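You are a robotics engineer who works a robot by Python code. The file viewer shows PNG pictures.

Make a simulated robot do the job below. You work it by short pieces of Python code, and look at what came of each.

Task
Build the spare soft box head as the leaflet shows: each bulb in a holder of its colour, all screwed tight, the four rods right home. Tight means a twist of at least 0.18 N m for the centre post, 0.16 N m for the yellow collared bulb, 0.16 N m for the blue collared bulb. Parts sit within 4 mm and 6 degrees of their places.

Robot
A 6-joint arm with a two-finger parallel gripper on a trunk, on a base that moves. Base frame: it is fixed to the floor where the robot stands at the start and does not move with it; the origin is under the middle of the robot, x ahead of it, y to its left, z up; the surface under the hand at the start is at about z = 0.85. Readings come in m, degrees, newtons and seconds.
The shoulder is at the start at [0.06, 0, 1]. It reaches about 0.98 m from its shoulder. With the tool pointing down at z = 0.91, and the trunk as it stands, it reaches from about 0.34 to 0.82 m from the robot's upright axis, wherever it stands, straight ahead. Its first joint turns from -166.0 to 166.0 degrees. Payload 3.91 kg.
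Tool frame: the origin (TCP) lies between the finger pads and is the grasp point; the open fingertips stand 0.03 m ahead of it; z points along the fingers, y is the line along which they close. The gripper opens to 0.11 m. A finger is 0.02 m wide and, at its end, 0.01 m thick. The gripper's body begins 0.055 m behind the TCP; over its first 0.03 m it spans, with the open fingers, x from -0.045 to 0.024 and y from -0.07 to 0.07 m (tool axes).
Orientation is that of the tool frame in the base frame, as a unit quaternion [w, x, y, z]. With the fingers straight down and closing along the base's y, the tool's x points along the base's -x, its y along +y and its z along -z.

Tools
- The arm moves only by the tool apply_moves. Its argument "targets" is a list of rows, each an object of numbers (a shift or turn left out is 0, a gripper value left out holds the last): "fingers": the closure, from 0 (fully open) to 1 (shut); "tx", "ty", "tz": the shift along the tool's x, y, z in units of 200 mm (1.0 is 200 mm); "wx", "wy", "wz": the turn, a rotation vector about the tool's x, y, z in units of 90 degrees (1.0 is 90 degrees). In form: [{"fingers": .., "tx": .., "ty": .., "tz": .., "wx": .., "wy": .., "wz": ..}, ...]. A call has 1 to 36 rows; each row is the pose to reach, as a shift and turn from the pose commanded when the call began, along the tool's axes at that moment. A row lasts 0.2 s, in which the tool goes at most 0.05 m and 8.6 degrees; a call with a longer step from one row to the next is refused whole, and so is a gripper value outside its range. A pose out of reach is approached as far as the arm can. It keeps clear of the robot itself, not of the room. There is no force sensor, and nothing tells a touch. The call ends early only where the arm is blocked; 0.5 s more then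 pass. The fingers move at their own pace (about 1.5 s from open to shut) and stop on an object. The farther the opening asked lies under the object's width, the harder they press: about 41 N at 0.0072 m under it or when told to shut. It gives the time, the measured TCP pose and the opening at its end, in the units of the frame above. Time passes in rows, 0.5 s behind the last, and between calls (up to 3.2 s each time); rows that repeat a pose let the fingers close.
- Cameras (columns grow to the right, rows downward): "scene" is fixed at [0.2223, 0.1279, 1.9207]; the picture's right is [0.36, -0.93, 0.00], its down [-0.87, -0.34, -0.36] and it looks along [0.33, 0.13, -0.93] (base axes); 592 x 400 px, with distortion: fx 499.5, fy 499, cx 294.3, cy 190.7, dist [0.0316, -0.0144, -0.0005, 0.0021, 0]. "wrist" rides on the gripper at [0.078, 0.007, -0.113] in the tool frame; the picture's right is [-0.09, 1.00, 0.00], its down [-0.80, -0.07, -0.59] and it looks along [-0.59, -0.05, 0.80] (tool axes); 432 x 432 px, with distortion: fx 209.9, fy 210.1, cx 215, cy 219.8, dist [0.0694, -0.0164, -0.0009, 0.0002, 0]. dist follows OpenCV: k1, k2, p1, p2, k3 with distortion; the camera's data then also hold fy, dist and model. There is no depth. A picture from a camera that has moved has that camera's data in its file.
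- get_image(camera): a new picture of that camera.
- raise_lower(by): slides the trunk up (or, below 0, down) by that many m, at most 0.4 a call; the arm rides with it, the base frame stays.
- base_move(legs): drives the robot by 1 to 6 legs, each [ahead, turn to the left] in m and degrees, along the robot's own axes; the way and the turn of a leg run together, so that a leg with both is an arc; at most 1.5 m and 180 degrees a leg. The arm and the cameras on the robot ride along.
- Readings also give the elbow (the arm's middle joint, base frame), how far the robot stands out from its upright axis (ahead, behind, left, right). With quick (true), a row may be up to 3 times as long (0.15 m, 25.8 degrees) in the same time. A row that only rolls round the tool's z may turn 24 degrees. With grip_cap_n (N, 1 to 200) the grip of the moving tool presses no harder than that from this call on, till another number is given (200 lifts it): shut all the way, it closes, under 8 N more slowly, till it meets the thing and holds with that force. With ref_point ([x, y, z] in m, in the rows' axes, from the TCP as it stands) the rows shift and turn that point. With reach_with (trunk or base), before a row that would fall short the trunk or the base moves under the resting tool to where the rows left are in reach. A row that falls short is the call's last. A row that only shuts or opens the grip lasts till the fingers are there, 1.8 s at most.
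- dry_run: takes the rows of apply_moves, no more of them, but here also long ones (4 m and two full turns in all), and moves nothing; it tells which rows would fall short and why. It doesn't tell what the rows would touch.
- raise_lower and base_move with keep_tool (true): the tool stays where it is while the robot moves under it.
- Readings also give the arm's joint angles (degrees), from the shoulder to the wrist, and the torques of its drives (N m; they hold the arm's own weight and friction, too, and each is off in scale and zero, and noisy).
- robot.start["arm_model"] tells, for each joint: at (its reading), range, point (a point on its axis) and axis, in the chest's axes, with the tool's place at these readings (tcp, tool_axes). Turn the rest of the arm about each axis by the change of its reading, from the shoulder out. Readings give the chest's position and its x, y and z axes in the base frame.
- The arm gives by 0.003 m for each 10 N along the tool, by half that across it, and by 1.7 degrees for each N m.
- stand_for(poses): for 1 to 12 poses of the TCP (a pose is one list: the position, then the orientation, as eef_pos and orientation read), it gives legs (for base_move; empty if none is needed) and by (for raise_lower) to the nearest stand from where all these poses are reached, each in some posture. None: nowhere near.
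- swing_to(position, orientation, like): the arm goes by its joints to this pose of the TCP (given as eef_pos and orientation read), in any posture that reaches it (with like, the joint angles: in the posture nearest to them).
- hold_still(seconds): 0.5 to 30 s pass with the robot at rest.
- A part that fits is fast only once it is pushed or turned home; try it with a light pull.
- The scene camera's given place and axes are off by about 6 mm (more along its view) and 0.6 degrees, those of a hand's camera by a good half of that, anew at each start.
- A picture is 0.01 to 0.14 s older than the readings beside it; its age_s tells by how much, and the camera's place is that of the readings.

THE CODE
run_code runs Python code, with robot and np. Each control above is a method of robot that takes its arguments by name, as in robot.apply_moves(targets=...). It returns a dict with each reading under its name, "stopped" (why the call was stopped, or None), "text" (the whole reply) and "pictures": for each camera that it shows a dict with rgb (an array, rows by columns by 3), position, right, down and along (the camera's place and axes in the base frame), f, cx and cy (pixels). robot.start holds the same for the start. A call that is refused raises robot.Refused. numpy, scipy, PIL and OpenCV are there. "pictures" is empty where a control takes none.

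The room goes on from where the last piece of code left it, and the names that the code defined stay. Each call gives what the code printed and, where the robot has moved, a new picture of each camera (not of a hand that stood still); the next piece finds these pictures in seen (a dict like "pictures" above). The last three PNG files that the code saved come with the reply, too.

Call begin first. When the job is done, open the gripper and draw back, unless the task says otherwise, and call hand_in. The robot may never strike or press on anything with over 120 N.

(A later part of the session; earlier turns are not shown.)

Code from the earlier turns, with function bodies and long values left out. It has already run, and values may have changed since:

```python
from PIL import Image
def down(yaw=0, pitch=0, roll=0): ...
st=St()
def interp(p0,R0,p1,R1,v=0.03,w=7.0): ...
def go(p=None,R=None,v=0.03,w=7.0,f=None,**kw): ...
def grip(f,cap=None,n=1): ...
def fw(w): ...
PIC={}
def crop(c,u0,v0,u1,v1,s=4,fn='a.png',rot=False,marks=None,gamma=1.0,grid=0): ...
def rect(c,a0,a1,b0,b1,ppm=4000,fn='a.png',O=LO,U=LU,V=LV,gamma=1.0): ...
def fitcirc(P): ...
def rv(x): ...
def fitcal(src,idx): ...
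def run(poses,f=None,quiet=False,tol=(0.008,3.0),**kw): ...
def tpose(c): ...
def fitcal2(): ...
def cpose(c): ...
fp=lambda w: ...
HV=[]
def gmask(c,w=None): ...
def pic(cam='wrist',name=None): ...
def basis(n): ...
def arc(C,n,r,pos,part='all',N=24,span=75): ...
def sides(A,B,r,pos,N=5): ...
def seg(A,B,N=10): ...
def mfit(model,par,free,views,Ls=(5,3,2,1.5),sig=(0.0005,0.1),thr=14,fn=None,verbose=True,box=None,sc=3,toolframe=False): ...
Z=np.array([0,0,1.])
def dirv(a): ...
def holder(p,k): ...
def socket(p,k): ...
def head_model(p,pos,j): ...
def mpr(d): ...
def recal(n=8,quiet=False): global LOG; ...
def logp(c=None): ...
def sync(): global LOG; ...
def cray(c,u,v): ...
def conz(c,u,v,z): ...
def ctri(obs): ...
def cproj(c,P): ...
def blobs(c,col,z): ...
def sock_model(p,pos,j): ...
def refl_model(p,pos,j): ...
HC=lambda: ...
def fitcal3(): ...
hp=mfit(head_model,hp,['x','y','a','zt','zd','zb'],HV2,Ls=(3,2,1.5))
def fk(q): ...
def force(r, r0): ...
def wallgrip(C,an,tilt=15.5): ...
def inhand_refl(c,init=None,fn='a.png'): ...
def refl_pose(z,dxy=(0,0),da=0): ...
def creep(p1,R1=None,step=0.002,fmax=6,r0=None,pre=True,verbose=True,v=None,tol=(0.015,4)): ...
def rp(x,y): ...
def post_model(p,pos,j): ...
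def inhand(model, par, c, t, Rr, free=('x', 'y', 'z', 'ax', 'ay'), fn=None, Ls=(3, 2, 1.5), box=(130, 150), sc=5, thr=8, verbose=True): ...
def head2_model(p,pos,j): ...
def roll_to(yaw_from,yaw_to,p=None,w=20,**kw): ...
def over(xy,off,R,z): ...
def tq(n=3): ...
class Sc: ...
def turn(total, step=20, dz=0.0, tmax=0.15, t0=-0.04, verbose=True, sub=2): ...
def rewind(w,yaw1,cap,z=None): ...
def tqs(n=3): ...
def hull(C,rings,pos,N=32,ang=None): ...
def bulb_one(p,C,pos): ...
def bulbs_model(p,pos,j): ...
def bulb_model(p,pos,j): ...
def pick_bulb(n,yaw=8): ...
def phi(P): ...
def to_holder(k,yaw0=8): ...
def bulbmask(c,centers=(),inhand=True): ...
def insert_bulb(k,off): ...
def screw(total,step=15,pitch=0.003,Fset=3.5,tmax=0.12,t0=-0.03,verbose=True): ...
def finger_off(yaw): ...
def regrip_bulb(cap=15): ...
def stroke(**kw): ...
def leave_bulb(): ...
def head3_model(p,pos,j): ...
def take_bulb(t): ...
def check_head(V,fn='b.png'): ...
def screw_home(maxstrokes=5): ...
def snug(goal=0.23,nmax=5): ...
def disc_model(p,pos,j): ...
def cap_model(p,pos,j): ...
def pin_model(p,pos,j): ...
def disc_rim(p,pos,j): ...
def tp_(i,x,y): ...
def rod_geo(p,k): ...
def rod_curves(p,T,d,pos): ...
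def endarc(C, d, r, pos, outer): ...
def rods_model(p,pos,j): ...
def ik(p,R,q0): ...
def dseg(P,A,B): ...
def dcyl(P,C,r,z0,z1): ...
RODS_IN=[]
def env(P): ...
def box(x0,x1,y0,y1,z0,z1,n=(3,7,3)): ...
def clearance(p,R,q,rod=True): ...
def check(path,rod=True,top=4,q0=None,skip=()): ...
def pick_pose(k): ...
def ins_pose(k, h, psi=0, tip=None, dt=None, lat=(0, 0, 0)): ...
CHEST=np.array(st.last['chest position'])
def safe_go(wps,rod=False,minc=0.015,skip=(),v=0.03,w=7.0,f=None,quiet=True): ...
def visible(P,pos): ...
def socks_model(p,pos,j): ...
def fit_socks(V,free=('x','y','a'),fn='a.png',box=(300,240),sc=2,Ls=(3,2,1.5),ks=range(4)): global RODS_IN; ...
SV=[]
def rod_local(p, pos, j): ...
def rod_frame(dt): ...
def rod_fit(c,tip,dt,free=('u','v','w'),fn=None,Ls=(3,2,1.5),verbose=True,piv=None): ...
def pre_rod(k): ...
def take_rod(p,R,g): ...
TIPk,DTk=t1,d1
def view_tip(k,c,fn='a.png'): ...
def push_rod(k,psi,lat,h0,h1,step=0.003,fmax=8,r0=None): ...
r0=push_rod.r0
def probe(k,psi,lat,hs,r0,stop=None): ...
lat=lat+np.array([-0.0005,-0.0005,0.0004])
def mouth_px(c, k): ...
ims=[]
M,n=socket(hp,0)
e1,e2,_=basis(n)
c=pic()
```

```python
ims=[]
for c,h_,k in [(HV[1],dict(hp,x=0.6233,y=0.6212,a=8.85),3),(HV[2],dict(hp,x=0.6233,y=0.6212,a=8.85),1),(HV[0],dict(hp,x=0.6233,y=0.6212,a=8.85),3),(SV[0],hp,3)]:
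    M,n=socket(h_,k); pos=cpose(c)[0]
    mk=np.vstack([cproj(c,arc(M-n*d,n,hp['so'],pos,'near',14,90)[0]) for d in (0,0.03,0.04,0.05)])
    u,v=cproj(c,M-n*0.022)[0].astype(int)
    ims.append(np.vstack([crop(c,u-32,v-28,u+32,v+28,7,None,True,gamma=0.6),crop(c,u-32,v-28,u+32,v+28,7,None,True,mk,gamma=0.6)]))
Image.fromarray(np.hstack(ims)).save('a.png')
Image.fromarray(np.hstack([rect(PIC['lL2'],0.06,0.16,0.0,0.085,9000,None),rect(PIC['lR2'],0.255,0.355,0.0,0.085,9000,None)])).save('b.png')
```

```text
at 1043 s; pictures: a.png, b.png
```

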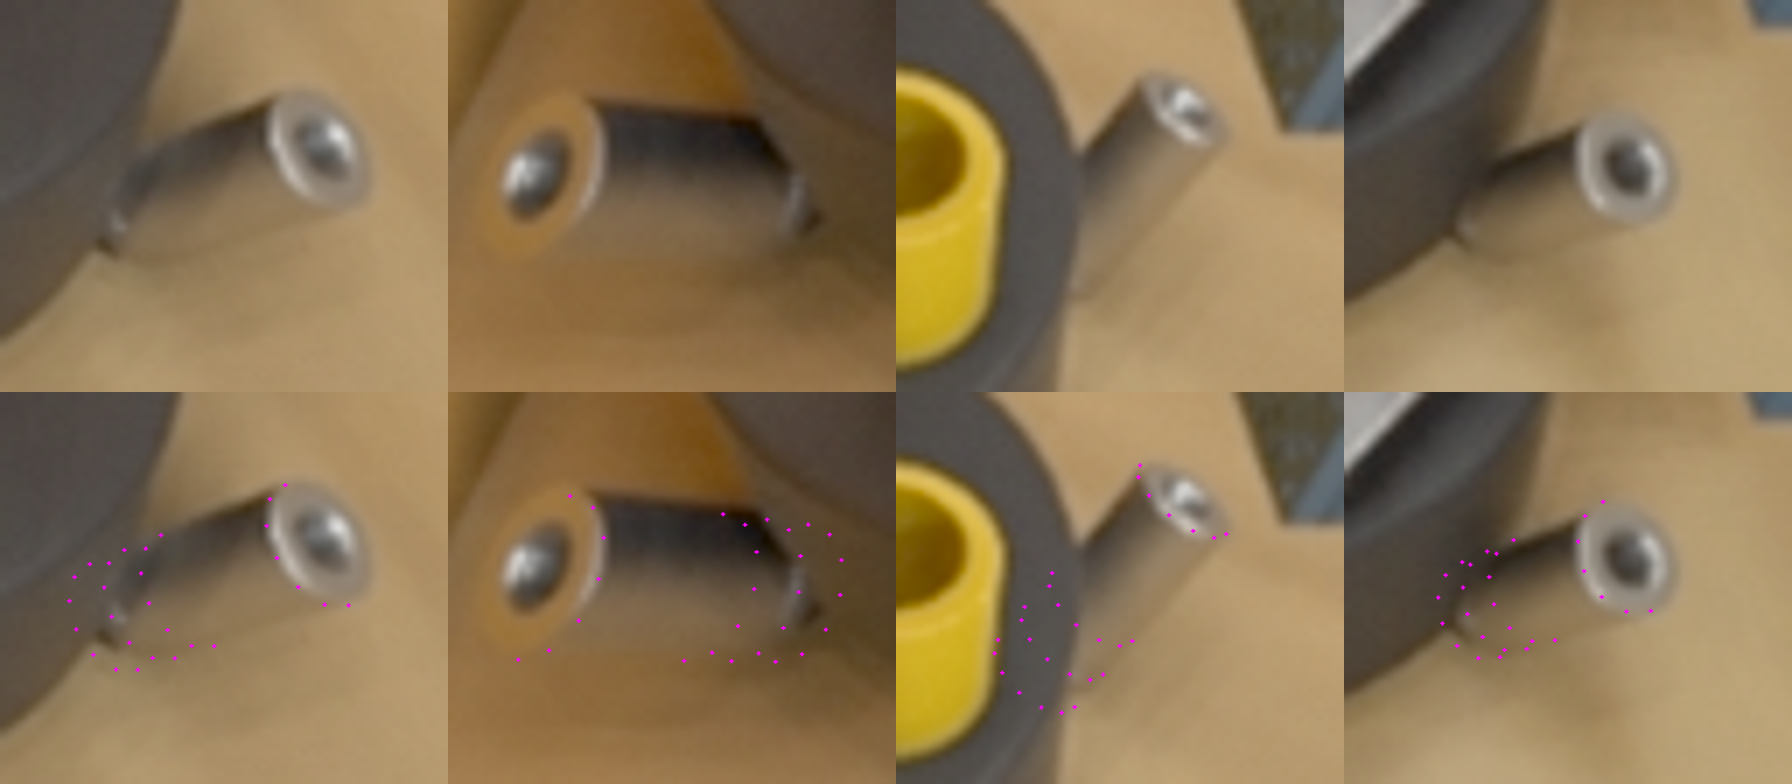

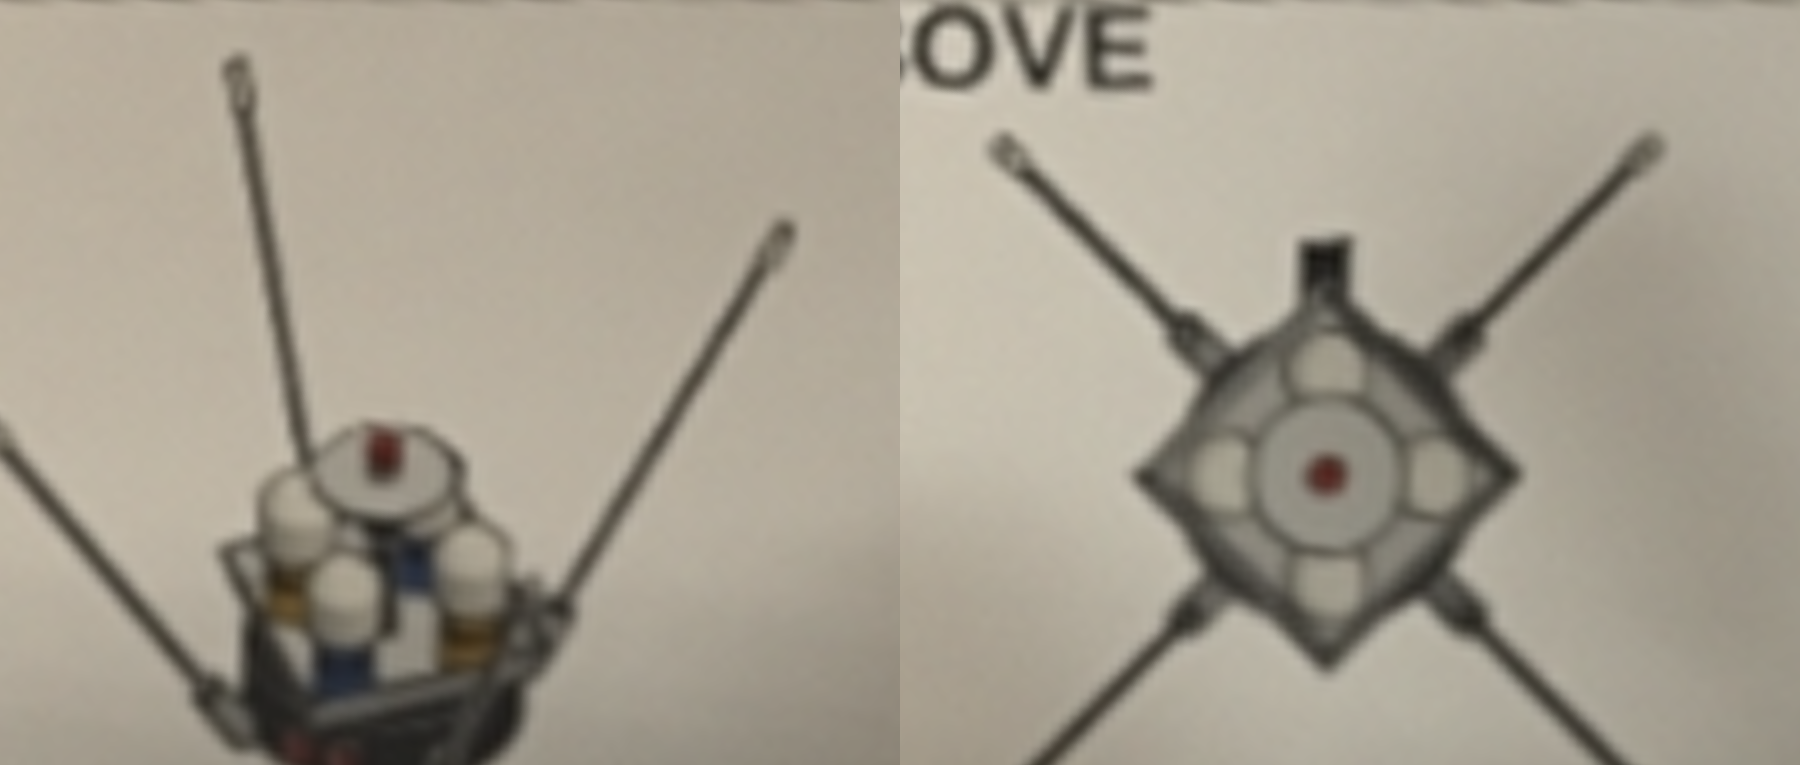

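```python
def release_rod(k,psi,lat,r0):
    probe(k,psi,lat,[-0.043,-0.0395],r0)
    grip(fw(0.024)); c=pic()
    go(st.p-st.R[:,2]*0.055,v=0.011,quiet=True); RODS_IN.append(k)
    c2=pic(); logp(c2); return c
c=release_rod(0,-20,lat,r0); print('depth',mouth_px(c,0)); crop(c,160,30,260,200,5,'b.png',rot=True)
safe_go([(HC()+0.06*dirv(10)+Z*1.11,down(30,10)),([0.55,0.22,1.09],down(-10,0)),([0.50,0.13,1.03],down(-20,0))],quiet=False)
p,R,g=pre_rod(2)
```

```text
h -43.0 meas -37.6 Fax 6.0 Flat [-1.  -0.8  0.7] w 0.0064
h -39.5 meas -37.5 Fax 1.5 Flat [ 0.6  0.1 -0.2] w 0.0064
t 1046.8 p [0.6191 0.5525 1.0006] err mm [1.2 1.5 1.2] rot [ 0.26  0.13 -0.15] w 0.0234 q [-50.3, 56.2, 0.0, 57.9, -16.6, 52.7, 22.3] tq [0.39, -30.15, -0.31, -7.37, -0.31, -0.46, -0.05] 
depth 0.03842712979142505
ikerr 0.000 limit margin [114.  70.  24. 150.  57. 134.] min|q6| 40 qend [-18.  17.   0. 123.   0.  40.  38.] [('fing-cap', 0.036), ('fing-rod0', 0.038), ('fing-disc', 0.045), ('fing-bulb', 0.05)]
recal 3 [ 1.2  0.4 -0.1] [ 0.12 -0.    0.04]
{'u': (np.float64(-0.0007), np.float64(0.32)), 'v': (np.float64(0.0), np.float64(0.28)), 'az': (np.float64(-0.03), np.float64(0.32))} n [31] rms 0.37
grip point in tool [-0.0156 -0.0005  0.0354] wanted [-0.0156  0.      0.0361]
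at 1057 s; pictures: scene, wrist, b.png, a.png
```

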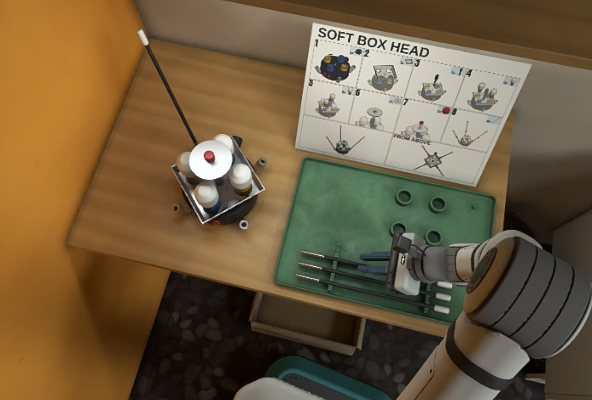

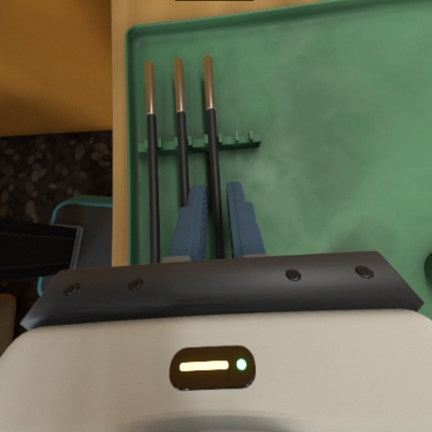

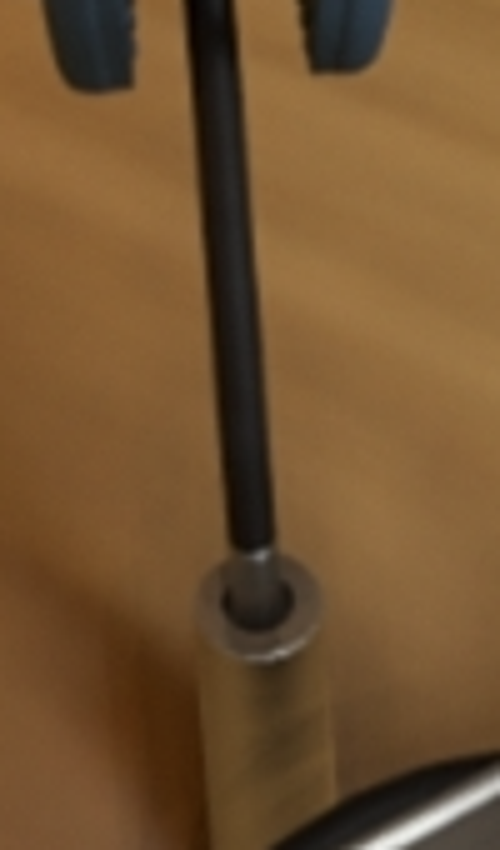

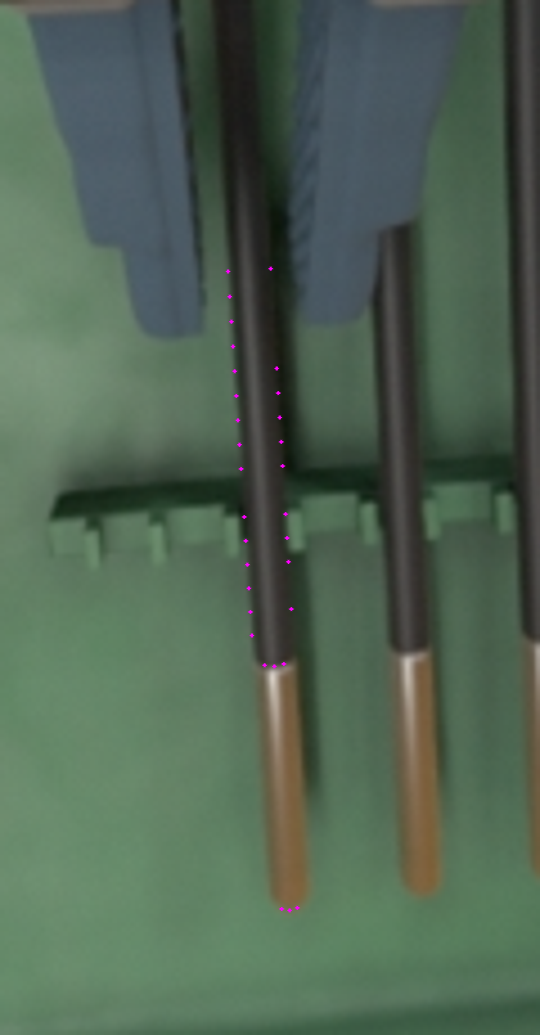

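```python
TIPk,DTk,t0,d0=take_rod(p,R,g)
for psi in (20,-20): check([ins_pose(1,h,psi,TIPk,DTk) for h in (-0.045,0,0.03)],q0=[-50,40,0,80,15,60,-95],skip=('rod-table','rod-body'))
pA,RA=ins_pose(1,0.03,-20,TIPk,DTk); print(pA)
WP=[(st.p+Z*0.06,st.R),([0.50,0.13,1.08],down(-30,5)),([0.50,0.18,1.09],down(60,10)),([0.42,0.28,1.10],RA),([0.345,0.38,1.10],RA),([0.35,0.50,1.09],RA),(pA+Z*0.02+dirv(143)*0.01,RA),(pA,RA)]
path=[]; p0,R0=st.p,st.R
for a,b in WP: path+=interp(p0,R0,a,b,0.03,7); p0,R0=np.array(a),b
check(path,top=6)
```

```text
{'u': (np.float64(-0.0012), np.float64(0.31)), 'v': (np.float64(-0.0018), np.float64(0.37)), 'az': (np.float64(1.52), np.float64(0.38))} n [29] rms 0.64
t 1060.6 p [0.4859 0.0641 0.8857] err mm [-0.2  0.8  0.7] rot [0.12 0.04 0.07] w 0.0065 q [11.1, 43.3, 0.0, 124.9, 60.5, 50.0, 14.6] tq [0.61, -20.52, -0.74, -1.53, -0.1, 0.51, -0.01] 
F [ 1.072   1.2164 -0.1802]
F [-0.0396  0.5773 -0.7587]
{'v': (np.float64(0.0022), np.float64(0.3)), 'az': (np.float64(-1.64), np.float64(0.3)), 'ay': (np.float64(0.22), np.float64(0.14))} n [33] rms 0.34
tip before [0.0942 0.0017 0.1154] after [0.0946 0.     0.115 ] dir [ 0.7098 -0.0022  0.7044]
ikerr 0.000 limit margin [107.  69.  68. 149.  36.  61.] min|q6| 72 qend [ -57.   45.    0.   70.   15.   79. -106.] [('rod-refl', 0.031), ('cam-cap', 0.034), ('cam-disc', 0.035), ('hand-bulb', 0.053)]
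ikerr 0.000 limit margin [106.  83.  47. 139.  76.  80.] min|q6| 32 qend [-58.  30.   0.  97.  19.  39. -82.] [('rod-refl', 0.03), ('cam-disc', 0.038), ('cam-cap', 0.044), ('hand-bulb', 0.053)]
[0.3839 0.5368 1.0594]
ikerr 0.000 limit margin [105.  86.  21. 110.  57.  59.] min|q6| 37 qend [-58.  30.   0.  97.  19.  39. -82.] [('rod-refl', 0.03), ('rod-body', 0.038), ('rod-bulb', 0.051), ('rod-table', 0.065), ('fing-table', 0.086), ('rod-wall', 0.092)]
at 1063 s; pictures: scene, wrist, a.png
```

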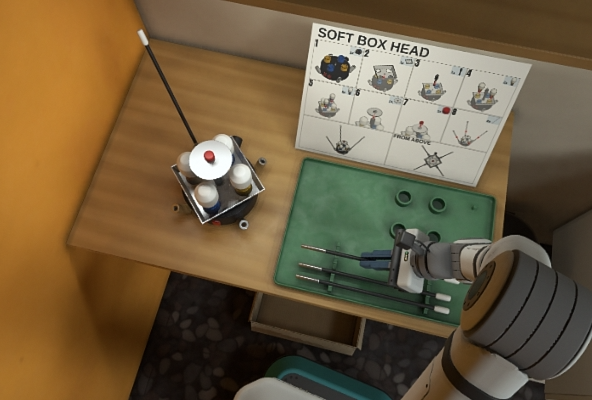

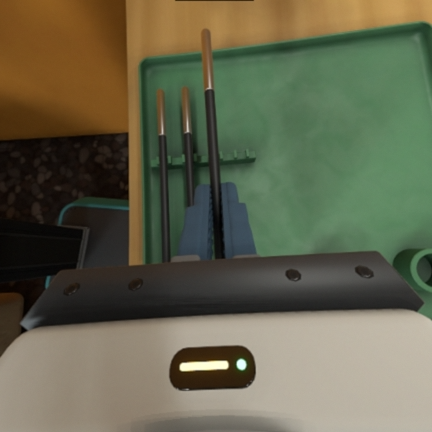

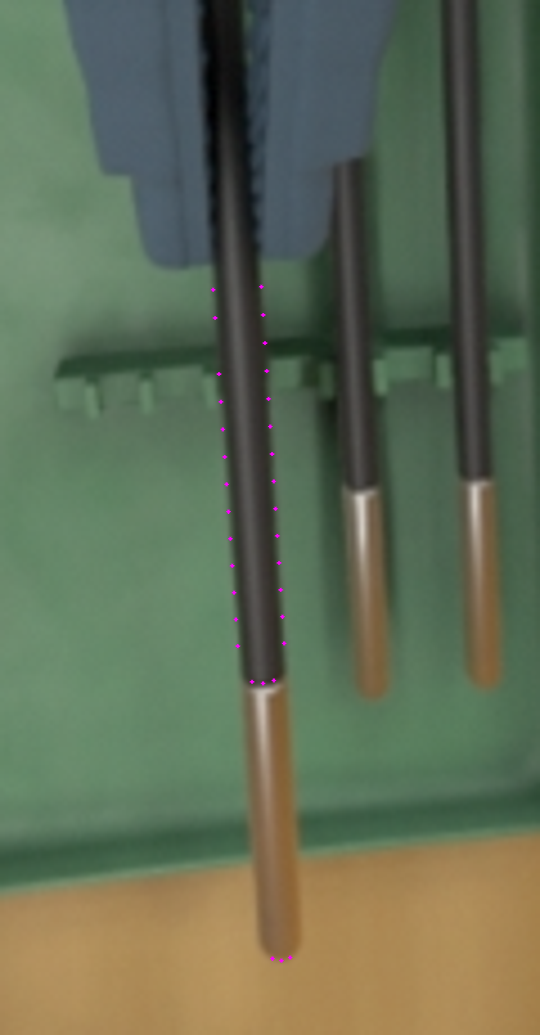

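```python
def approach(k,psi):
    c=pic(); logp(c)
    for h in (0.02,0.012):
        go(*ins_pose(k,h,psi,TIPk,DTk),v=0.005,quiet=True); c=pic(); logp(c)
    recal(3)
    go(*ins_pose(k,0.006,psi,TIPk,DTk),v=0.004); c=pic(); logp(c); view_tip(k,c)
    t2,d2=rod_fit(c,TIPk,DTk,free=('v','az','ay')); print(t2)
    def m(p,pos,j):
        F=rod_frame(DTk); C=TIPk-DTk*p['d']+F[:,1]*p['v']
        return [arc(C,-DTk,hp['so'],pos,'near',30,130),arc(C,-DTk,hp['si'],pos,'near',16,100)]
    p=mfit(m,dict(d=-0.006,v=0),['d','v'],[c],Ls=(3,2,1.5),sig=(1e-5,1e-3),toolframe=True,thr=8)
    return p
safe_go(WP,rod=True)
pm=approach(1,-20)
```

```text
recal 3 [0.1 0.3 1.5] [ 0.14 -0.02 -0.05]
t 1076.0 p [0.3928 0.529  1.0376] err mm [-0.5 -0.6 -1. ] rot [ 0.14 -0.03 -0.04] w 0.0065 q [-56.9, 31.8, 0.0, 98.1, 21.0, 36.6, -85.1] tq [0.88, -22.24, -0.93, -6.65, 0.07, -0.34, 0.05] 
tip-mouth: along 5.5 lateral [-0.3 -0.  -0.1]
{'v': (np.float64(0.0001), np.float64(0.32)), 'az': (np.float64(-0.11), np.float64(0.33)), 'ay': (np.float64(0.27), np.float64(0.17))} n [34] rms 0.35
[ 0.095  -0.0001  0.1146]
{'d': (np.float64(-0.0056), np.float64(0.28)), 'v': (np.float64(0.0005), np.float64(0.2))} n [21] rms 0.48
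at 1076 s; pictures: scene, wrist, a.png
```

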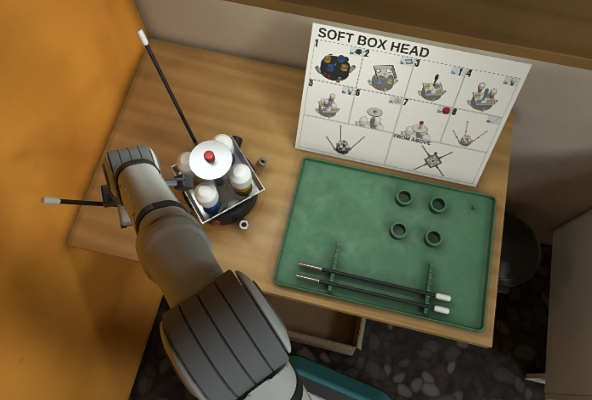

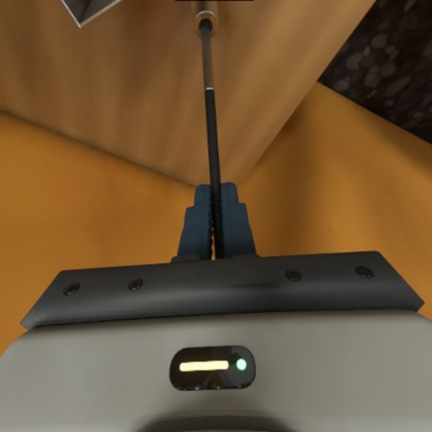

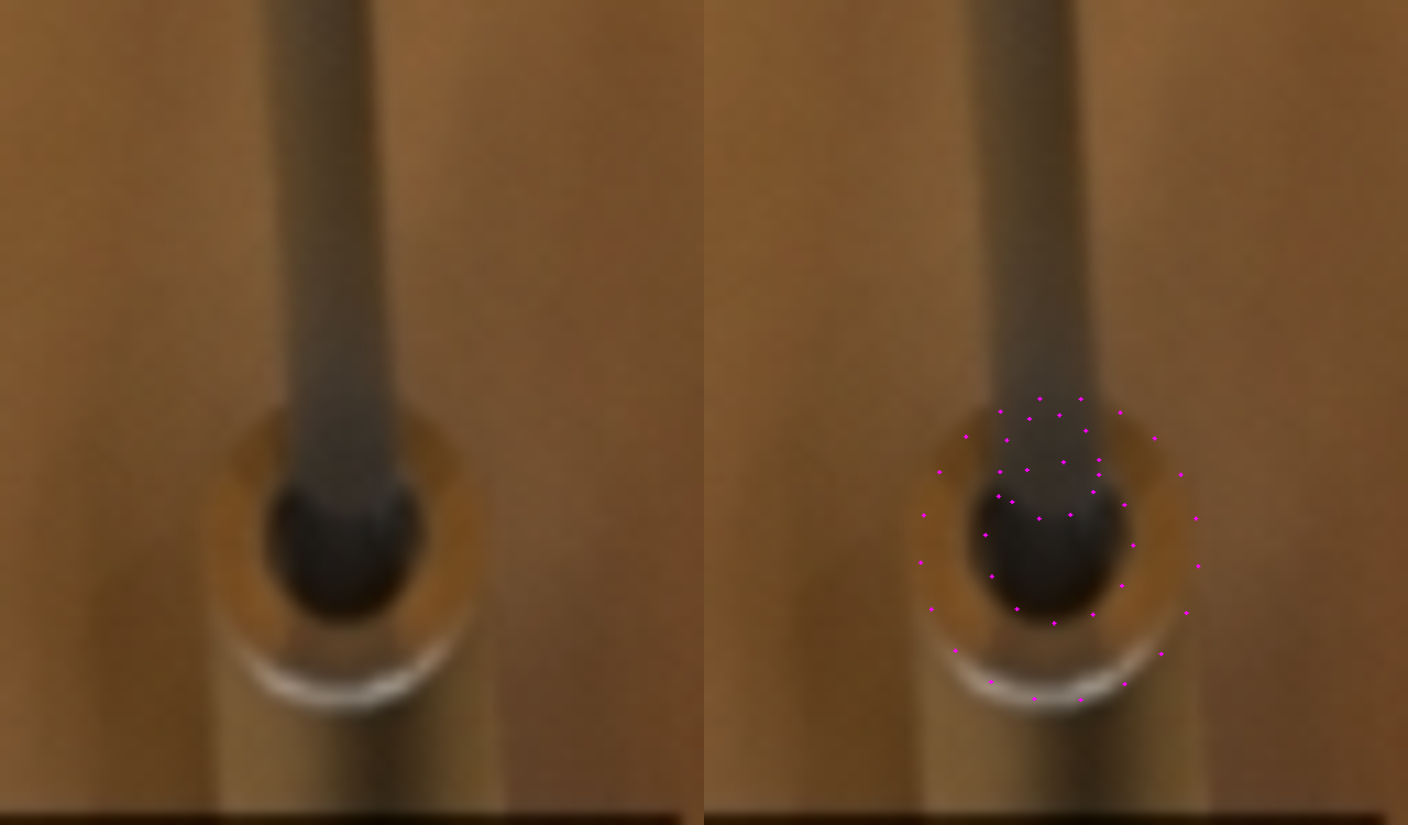

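```python
lat=st.R[:,1]*pm['v']
ok=push_rod(1,-20,lat,0.006,-0.048,fmax=9); r0=push_rod.r0
c=pic(); print('depth',mouth_px(c,1)); crop(c,160,30,260,130,8,'b.png',rot=True)
```

```text
h 3.0 meas 2.5 Fax 0.0 Flat [ 0. -0. -0.] w 0.0065
h 0.0 meas -1.2 Fax -0.2 Flat [0.4 0.1 0.1] w 0.0065
h -3.0 meas -3.2 Fax -0.2 Flat [ 0.7 -0.2  0.4] w 0.0065
h -6.0 meas -7.7 Fax -0.8 Flat [1.8 0.8 0.5] w 0.0065
h -9.0 meas -10.7 Fax -0.7 Flat [1.7 1.4 0.3] w 0.0065
h -12.0 meas -12.4 Fax -0.2 Flat [2.6 1.1 0.8] w 0.0065
h -15.0 meas -12.7 Fax -0.4 Flat [1.8 1.3 0.3] w 0.0065
h -18.0 meas -17.7 Fax -0.6 Flat [2.  0.6 0.7] w 0.0065
h -21.0 meas -20.4 Fax -0.6 Flat [1.8 1.1 0.4] w 0.0065
h -24.0 meas -23.6 Fax -0.1 Flat [3.2 0.5 1.3] w 0.0065
h -27.0 meas -28.0 Fax -1.0 Flat [1.5 1.5 0.2] w 0.0065
h -30.0 meas -30.2 Fax 0.1 Flat [1.9 0.2 0.8] w 0.0065
h -33.0 meas -31.9 Fax 0.0 Flat [ 2.8 -0.2  1.4] w 0.0065
h -36.0 meas -36.7 Fax -1.3 Flat [2.1 0.8 0.7] w 0.0065
h -39.0 meas -37.9 Fax 4.3 Flat [3.2 0.1 1.4] w 0.0065
h -42.0 meas -38.0 Fax 8.6 Flat [ 1.8 -0.3  0.9] w 0.0065
h -45.0 meas -37.7 Fax 14.7 Flat [ 1.6 -1.9  1.4] w 0.0065
depth 0.03892149942015723
at 1089 s; pictures: scene, wrist, b.png
```

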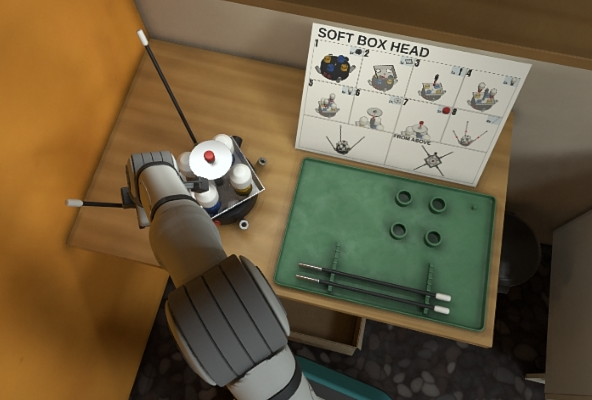

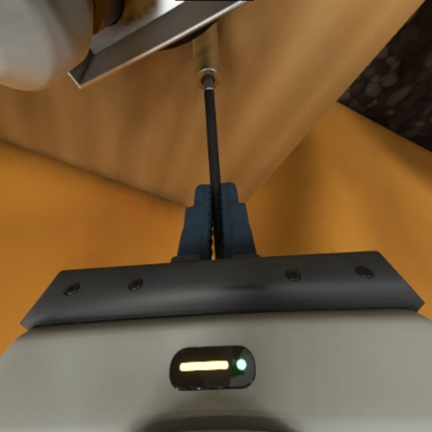

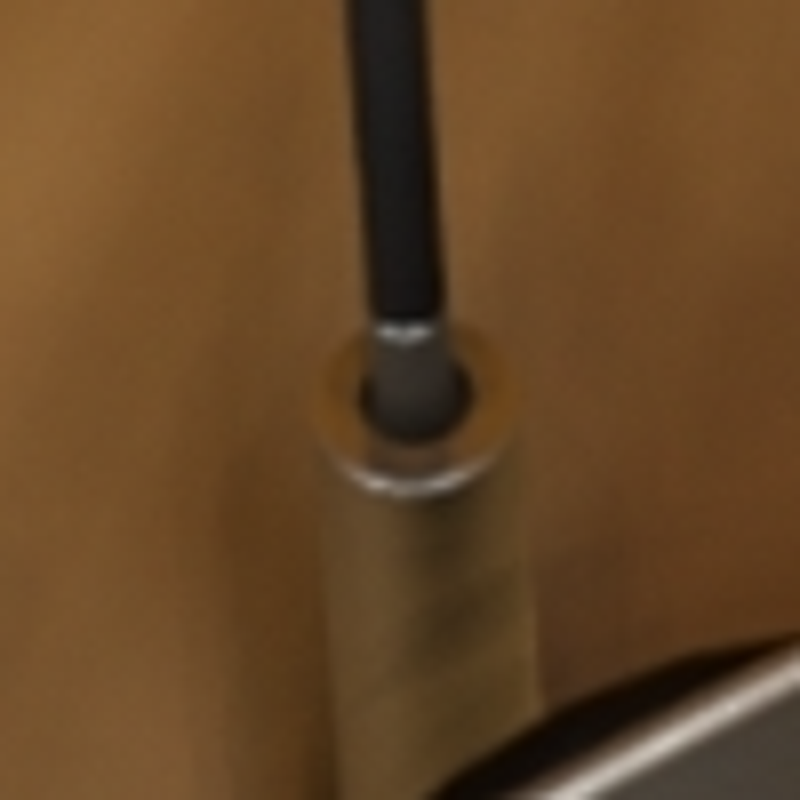

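```python
lat=lat+np.array([0.0008,0.0,0.0004])
c=release_rod(1,-20,lat,r0); print('depth',mouth_px(c,1))
safe_go([(HC()+0.11*dirv(170)+Z*1.10,st.R),([0.44,0.33,1.11],down(100,5)),([0.48,0.18,1.08],down(20,0)),([0.48,0.13,1.04],down(-20,0))],quiet=False)
p,R,g=pre_rod(1)
```

```text
h -43.0 meas -37.7 Fax 8.9 Flat [ 1.4 -0.5  0.8] w 0.0065
h -39.5 meas -37.7 Fax 3.0 Flat [1.6 0.6 0.5] w 0.0065
t 1092.1 p [0.4114 0.5177 0.9991] err mm [-0.3  2.  -0.2] rot [-0.23  0.27  0.07] w 0.0234 q [-54.6, 35.0, 0.0, 99.6, 24.1, 33.3, -90.9] tq [0.73, -23.31, -0.54, -6.08, 0.18, -0.47, -0.13] 
depth 0.039780464208844075
ikerr 0.000 limit margin [112.  91.  21. 142.  63.  80.] min|q6| 39 qend [-19.  14.   0. 126.   0.  41.  39.] [('fing-rod1', 0.042), ('fing-disc', 0.059), ('fing-bulb', 0.068), ('fing-cap', 0.07)]
recal 3 [-0.5 -1.1  0.4] [-0.37  0.3   0.06]
{'u': (np.float64(0.0002), np.float64(0.3)), 'v': (np.float64(-0.0012), np.float64(0.25)), 'az': (np.float64(-0.03), np.float64(0.3))} n [34] rms 0.34
grip point in tool [-0.0151 -0.0002  0.0375] wanted [-0.0156  0.      0.0361]
at 1104 s; pictures: scene, wrist, a.png
```

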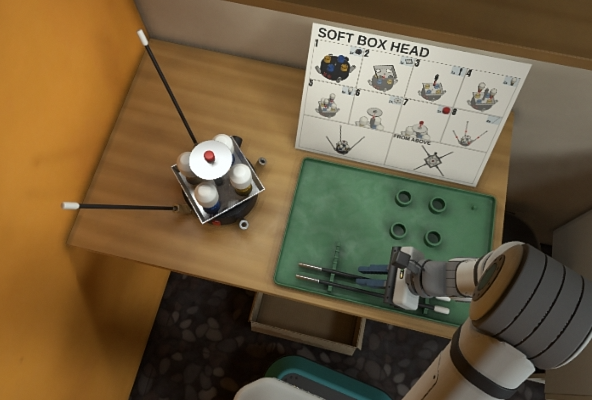

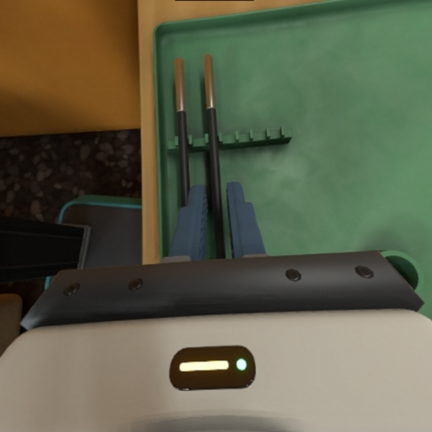

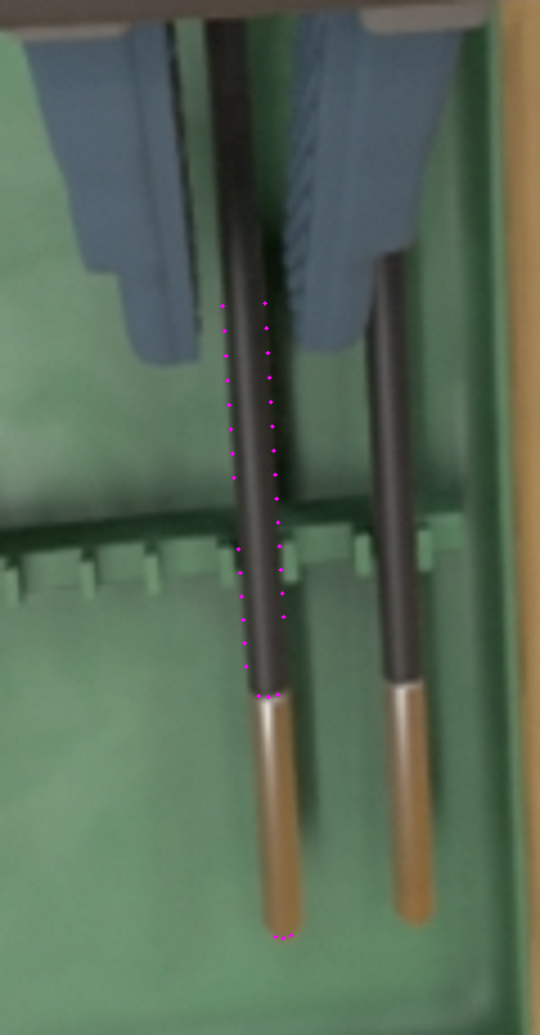

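```python
TIPk,DTk,t0,d0=take_rod(p,R,g)
for psi in (20,-20): check([ins_pose(3,h,psi,TIPk,DTk) for h in (-0.045,0,0.03)],q0=[-35,45,0,70,-15,60,75],skip=('rod-table','rod-body'),top=6)
PS=20
pA,RA=ins_pose(3,0.03,PS,TIPk,DTk); print(pA)
WP=[(st.p+Z*0.06,st.R),([0.52,0.14,1.08],down(-40,5)),([0.62,0.24,1.085],RA),(pA+Z*0.02+dirv(323)*0.01,RA),(pA,RA)]
safe_go(WP,rod=True,quiet=False)
pm=approach(3,PS)
```

```text
{'u': (np.float64(-0.0016), np.float64(0.34)), 'v': (np.float64(-0.0011), np.float64(0.22)), 'az': (np.float64(-0.03), np.float64(0.27))} n [32] rms 0.26
t 1107.2 p [0.462  0.0606 0.8845] err mm [ 1.4  1.1 -0.5] rot [0.31 0.02 0.14] w 0.0064 q [12.3, 42.4, 0.0, 128.8, 61.7, 49.0, 10.9] tq [0.65, -19.51, -0.59, -1.4, 0.05, 0.54, -0.02] 
F [ 0.8728 -0.4142  0.6523]
F [ 1.2576 -1.3206  0.7737]
{'v': (np.float64(0.0014), np.float64(0.29)), 'az': (np.float64(-0.06), np.float64(0.29)), 'ay': (np.float64(0.01), np.float64(0.14))} n [33] rms 0.3
tip before [ 0.094  -0.0011  0.1152] after [0.094  0.0001 0.1151] dir [ 0.7073 -0.0015  0.7069]
ikerr 0.000 limit margin [130.  79.  53. 148.  76. 104.] min|q6| 31 qend [-31.  35.   0.  88. -11.  39.  59.] [('rod-refl', 0.03), ('cam-cap', 0.034), ('cam-disc', 0.035), ('hand-bulb', 0.053), ('cam-bulb', 0.056), ('hand-disc', 0.056)]
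ikerr 0.000 limit margin [127.  65.  57. 147.  35.  74.] min|q6| 72 qend [-34.  51.   0.  59. -17.  80.  92.] [('rod-refl', 0.03), ('cam-disc', 0.038), ('cam-cap', 0.044), ('hand-bulb', 0.053), ('cam-bulb', 0.054), ('hand-disc', 0.056)]
[0.6752 0.3145 1.059 ]
ikerr 0.000 limit margin [133.  83.  16. 110.  58. 108.] min|q6| 34 qend [-31.  35.   0.  88. -11.  39.  59.] [('rod-body', 0.037), ('rod-refl', 0.042), ('rod-bulb', 0.061), ('rod-table', 0.064)]
recal 3 [-0.7 -0.1  2. ] [ 0.   -0.12 -0.27]
t 1116.6 p [0.6648 0.3234 1.0387] err mm [-0.9  1.7  0.5] rot [ 0.14 -0.03  0.18] w 0.0064 q [-31.9, 36.2, 0.0, 90.1, -12.1, 36.2, 61.6] tq [0.33, -24.62, -0.75, -7.36, -0.22, -0.43, -0.01] 
tip-mouth: along 6.4 lateral [0.2 1.2 0.3]
{'v': (np.float64(-0.0002), np.float64(0.34)), 'az': (np.float64(0.11), np.float64(0.33)), 'ay': (np.float64(0.13), np.float64(0.13))} n [34] rms 0.41
[0.0942 0.0002 0.1149]
{'d': (np.float64(-0.0054), np.float64(0.26)), 'v': (np.float64(-0.0012), np.float64(0.18))} n [23] rms 0.37
at 1117 s; pictures: scene, wrist, a.png
```

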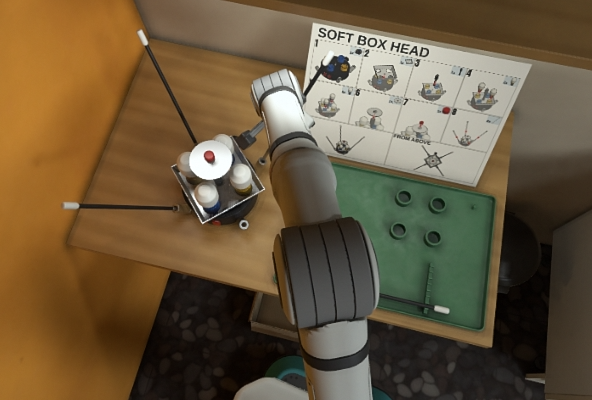

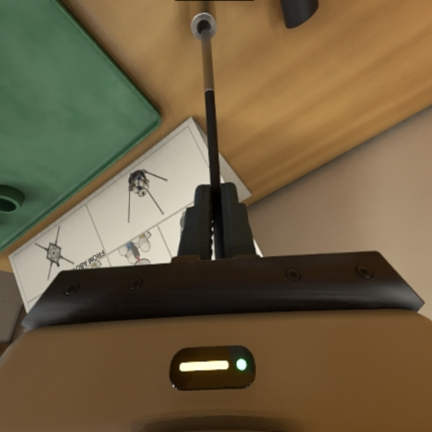

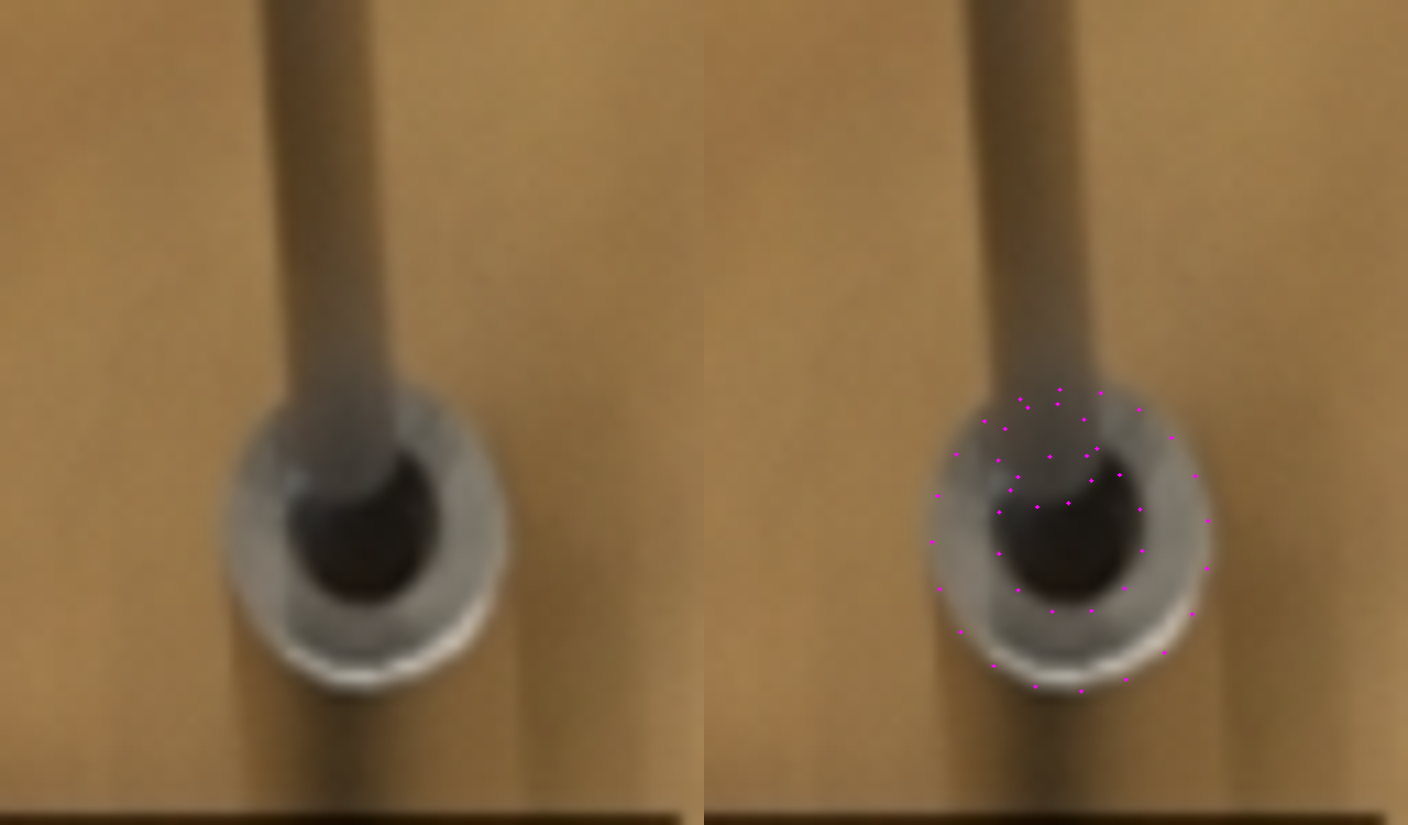

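```python
lat=st.R[:,1]*pm['v']
ok=push_rod(3,PS,lat,0.006,-0.048,fmax=9)
r0=push_rod.r0
c=pic()
print(ok, mouth_px(c,3))
```

```text
h 3.0 meas 2.7 Fax 0.0 Flat [-0.  0. -0.] w 0.0064
h 0.0 meas -0.3 Fax -1.4 Flat [ 1.1 -0.2 -0.6] w 0.0064
h -3.0 meas -2.2 Fax -0.4 Flat [-1.4  0.2  0.7] w 0.0064
h -6.0 meas -5.7 Fax -1.3 Flat [ 0.6  0.5 -0.1] w 0.0064
h -9.0 meas -9.5 Fax -0.1 Flat [-0.5 -0.2  0.2] w 0.0064
h -12.0 meas -10.7 Fax -0.9 Flat [ 0.8 -0.6 -0.6] w 0.0064
h -15.0 meas -14.8 Fax -1.1 Flat [ 0.3  0.1 -0.1] w 0.0064
h -18.0 meas -16.8 Fax -0.2 Flat [-0.3  0.6  0.3] w 0.0064
h -21.0 meas -20.2 Fax -0.7 Flat [0.4 1.1 0.2] w 0.0064
h -24.0 meas -24.4 Fax -0.7 Flat [ 0.9  0.1 -0.4] w 0.0064
h -27.0 meas -26.5 Fax -1.2 Flat [ 0.3  0.3 -0. ] w 0.0064
h -30.0 meas -28.0 Fax -0.9 Flat [ 0.6  0.4 -0.2] w 0.0064
h -33.0 meas -32.4 Fax -0.5 Flat [ 0.7  0.7 -0.1] w 0.0064
h -36.0 meas -34.4 Fax -0.6 Flat [0.5 0.9 0.1] w 0.0064
h -39.0 meas -37.3 Fax -0.2 Flat [ 0.7  0.6 -0.1] w 0.0064
h -42.0 meas -37.9 Fax 4.7 Flat [ 0.4 -0.2 -0.2] w 0.0064
h -45.0 meas -38.0 Fax 11.6 Flat [-1.5 -1.   0.4] w 0.0064
False 0.03908732761199228
at 1129 s; pictures: scene, wrist
```

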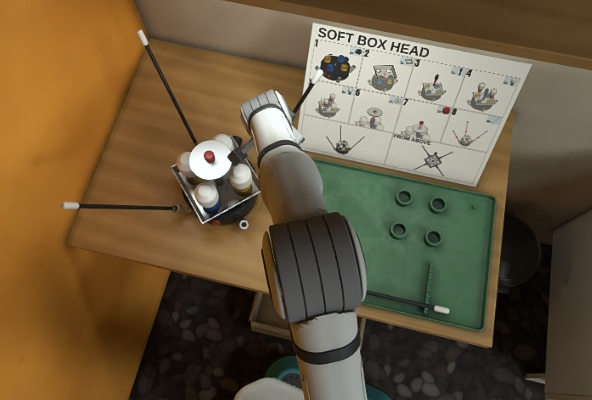

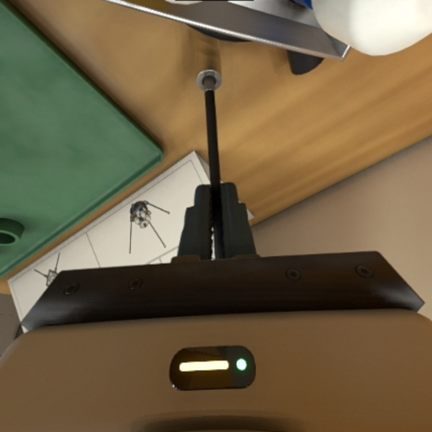

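```python
import inspect
release_rod(3,PS,lat,r0)
print(RODS_IN, st.p)
```

```text
h -43.0 meas -38.0 Fax 8.4 Flat [-0.6  0.3  0.4] w 0.0064
h -39.5 meas -37.9 Fax 0.4 Flat [ 1.2  0.5 -0.4] w 0.0064
t 1132.4 p [0.6476 0.3344 1.    ] err mm [0.2 0.1 1.5] rot [ 0.12 -0.04  0.29] w 0.0233 q [-33.9, 38.2, 0.0, 93.4, -15.0, 31.3, 66.5] tq [0.59, -24.04, -0.79, -6.55, -0.17, -0.42, -0.01] 
[0, 1, 3] [0.6294 0.3312 1.0503]
at 1134 s; pictures: scene, wrist
```

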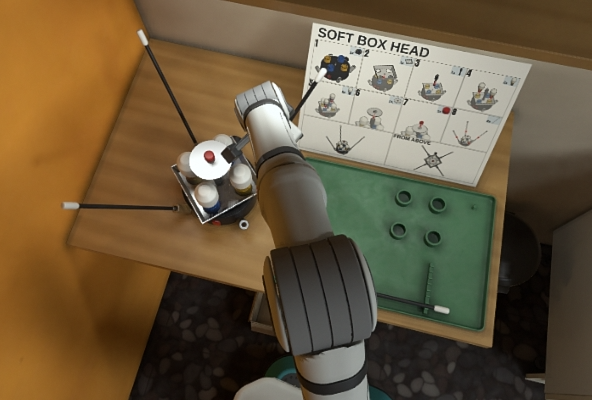

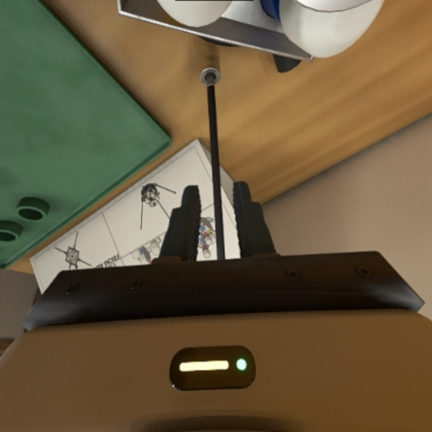

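```python
print(st.p,st.R, st.last['joint angles'], CHEST)
for psi in (20,30,40,50,60):
    print(psi,end=' ')
    check([ins_pose(2,h,psi,TIPk,DTk) for h in (-0.045,0,0.03)],q0=[-45,25,0,105,-20,60,150],skip=('rod-table','rod-body'))
```

```text
[0.6294 0.3312 1.0503] [[-0.8843  0.3329  0.3275]
 [ 0.3699  0.9274  0.0561]
 [-0.2851  0.1707 -0.9432]] [-34.7, 32.0, 0.0, 95.3, -13.8, 35.6, 65.7] [0.0401 0.0003 1.1202]
20 ikerr 0.000 limit margin [115.  87.  34. 146.  55.  -1.] min|q6| 54 qend [-49.  20.   0. 113. -17.  60. 171.] [('rod-refl', 0.03), ('cam-cap', 0.034), ('cam-disc', 0.035), ('hand-bulb', 0.053)]
30 ikerr 0.000 limit margin [112.  88.  31. 137.  57.  -2.] min|q6| 53 qend [-52.  20.   0. 116. -25.  58. 171.] [('rod-refl', 0.03), ('cam-disc', 0.044), ('hand-disc', 0.05), ('cam-bulb', 0.052)]
40 ikerr 0.000 limit margin [109.  88.  28. 129.  59.  -4.] min|q6| 51 qend [-55.  19.   0. 119. -33.  56. 172.] [('rod-refl', 0.03), ('hand-disc', 0.045), ('cam-bulb', 0.055), ('hand-bulb', 0.056)]
50 ikerr 0.000 limit margin [106.  89.  25. 119.  61.  -7.] min|q6| 49 qend [-58.  18.   0. 122. -41.  54. 173.] [('rod-refl', 0.03), ('hand-disc', 0.045), ('hand-bulb', 0.054), ('rod-bulb', 0.06)]
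60 ikerr 0.000 limit margin [104.  89.  21. 109.  62. -10.] min|q6| 48 qend [-60.  18.   0. 126. -51.  53. 175.] [('rod-refl', 0.031), ('hand-disc', 0.049), ('hand-bulb', 0.053), ('rod-bulb', 0.06)]
at 1134 s; pictures: none, as the robot has not moved
```

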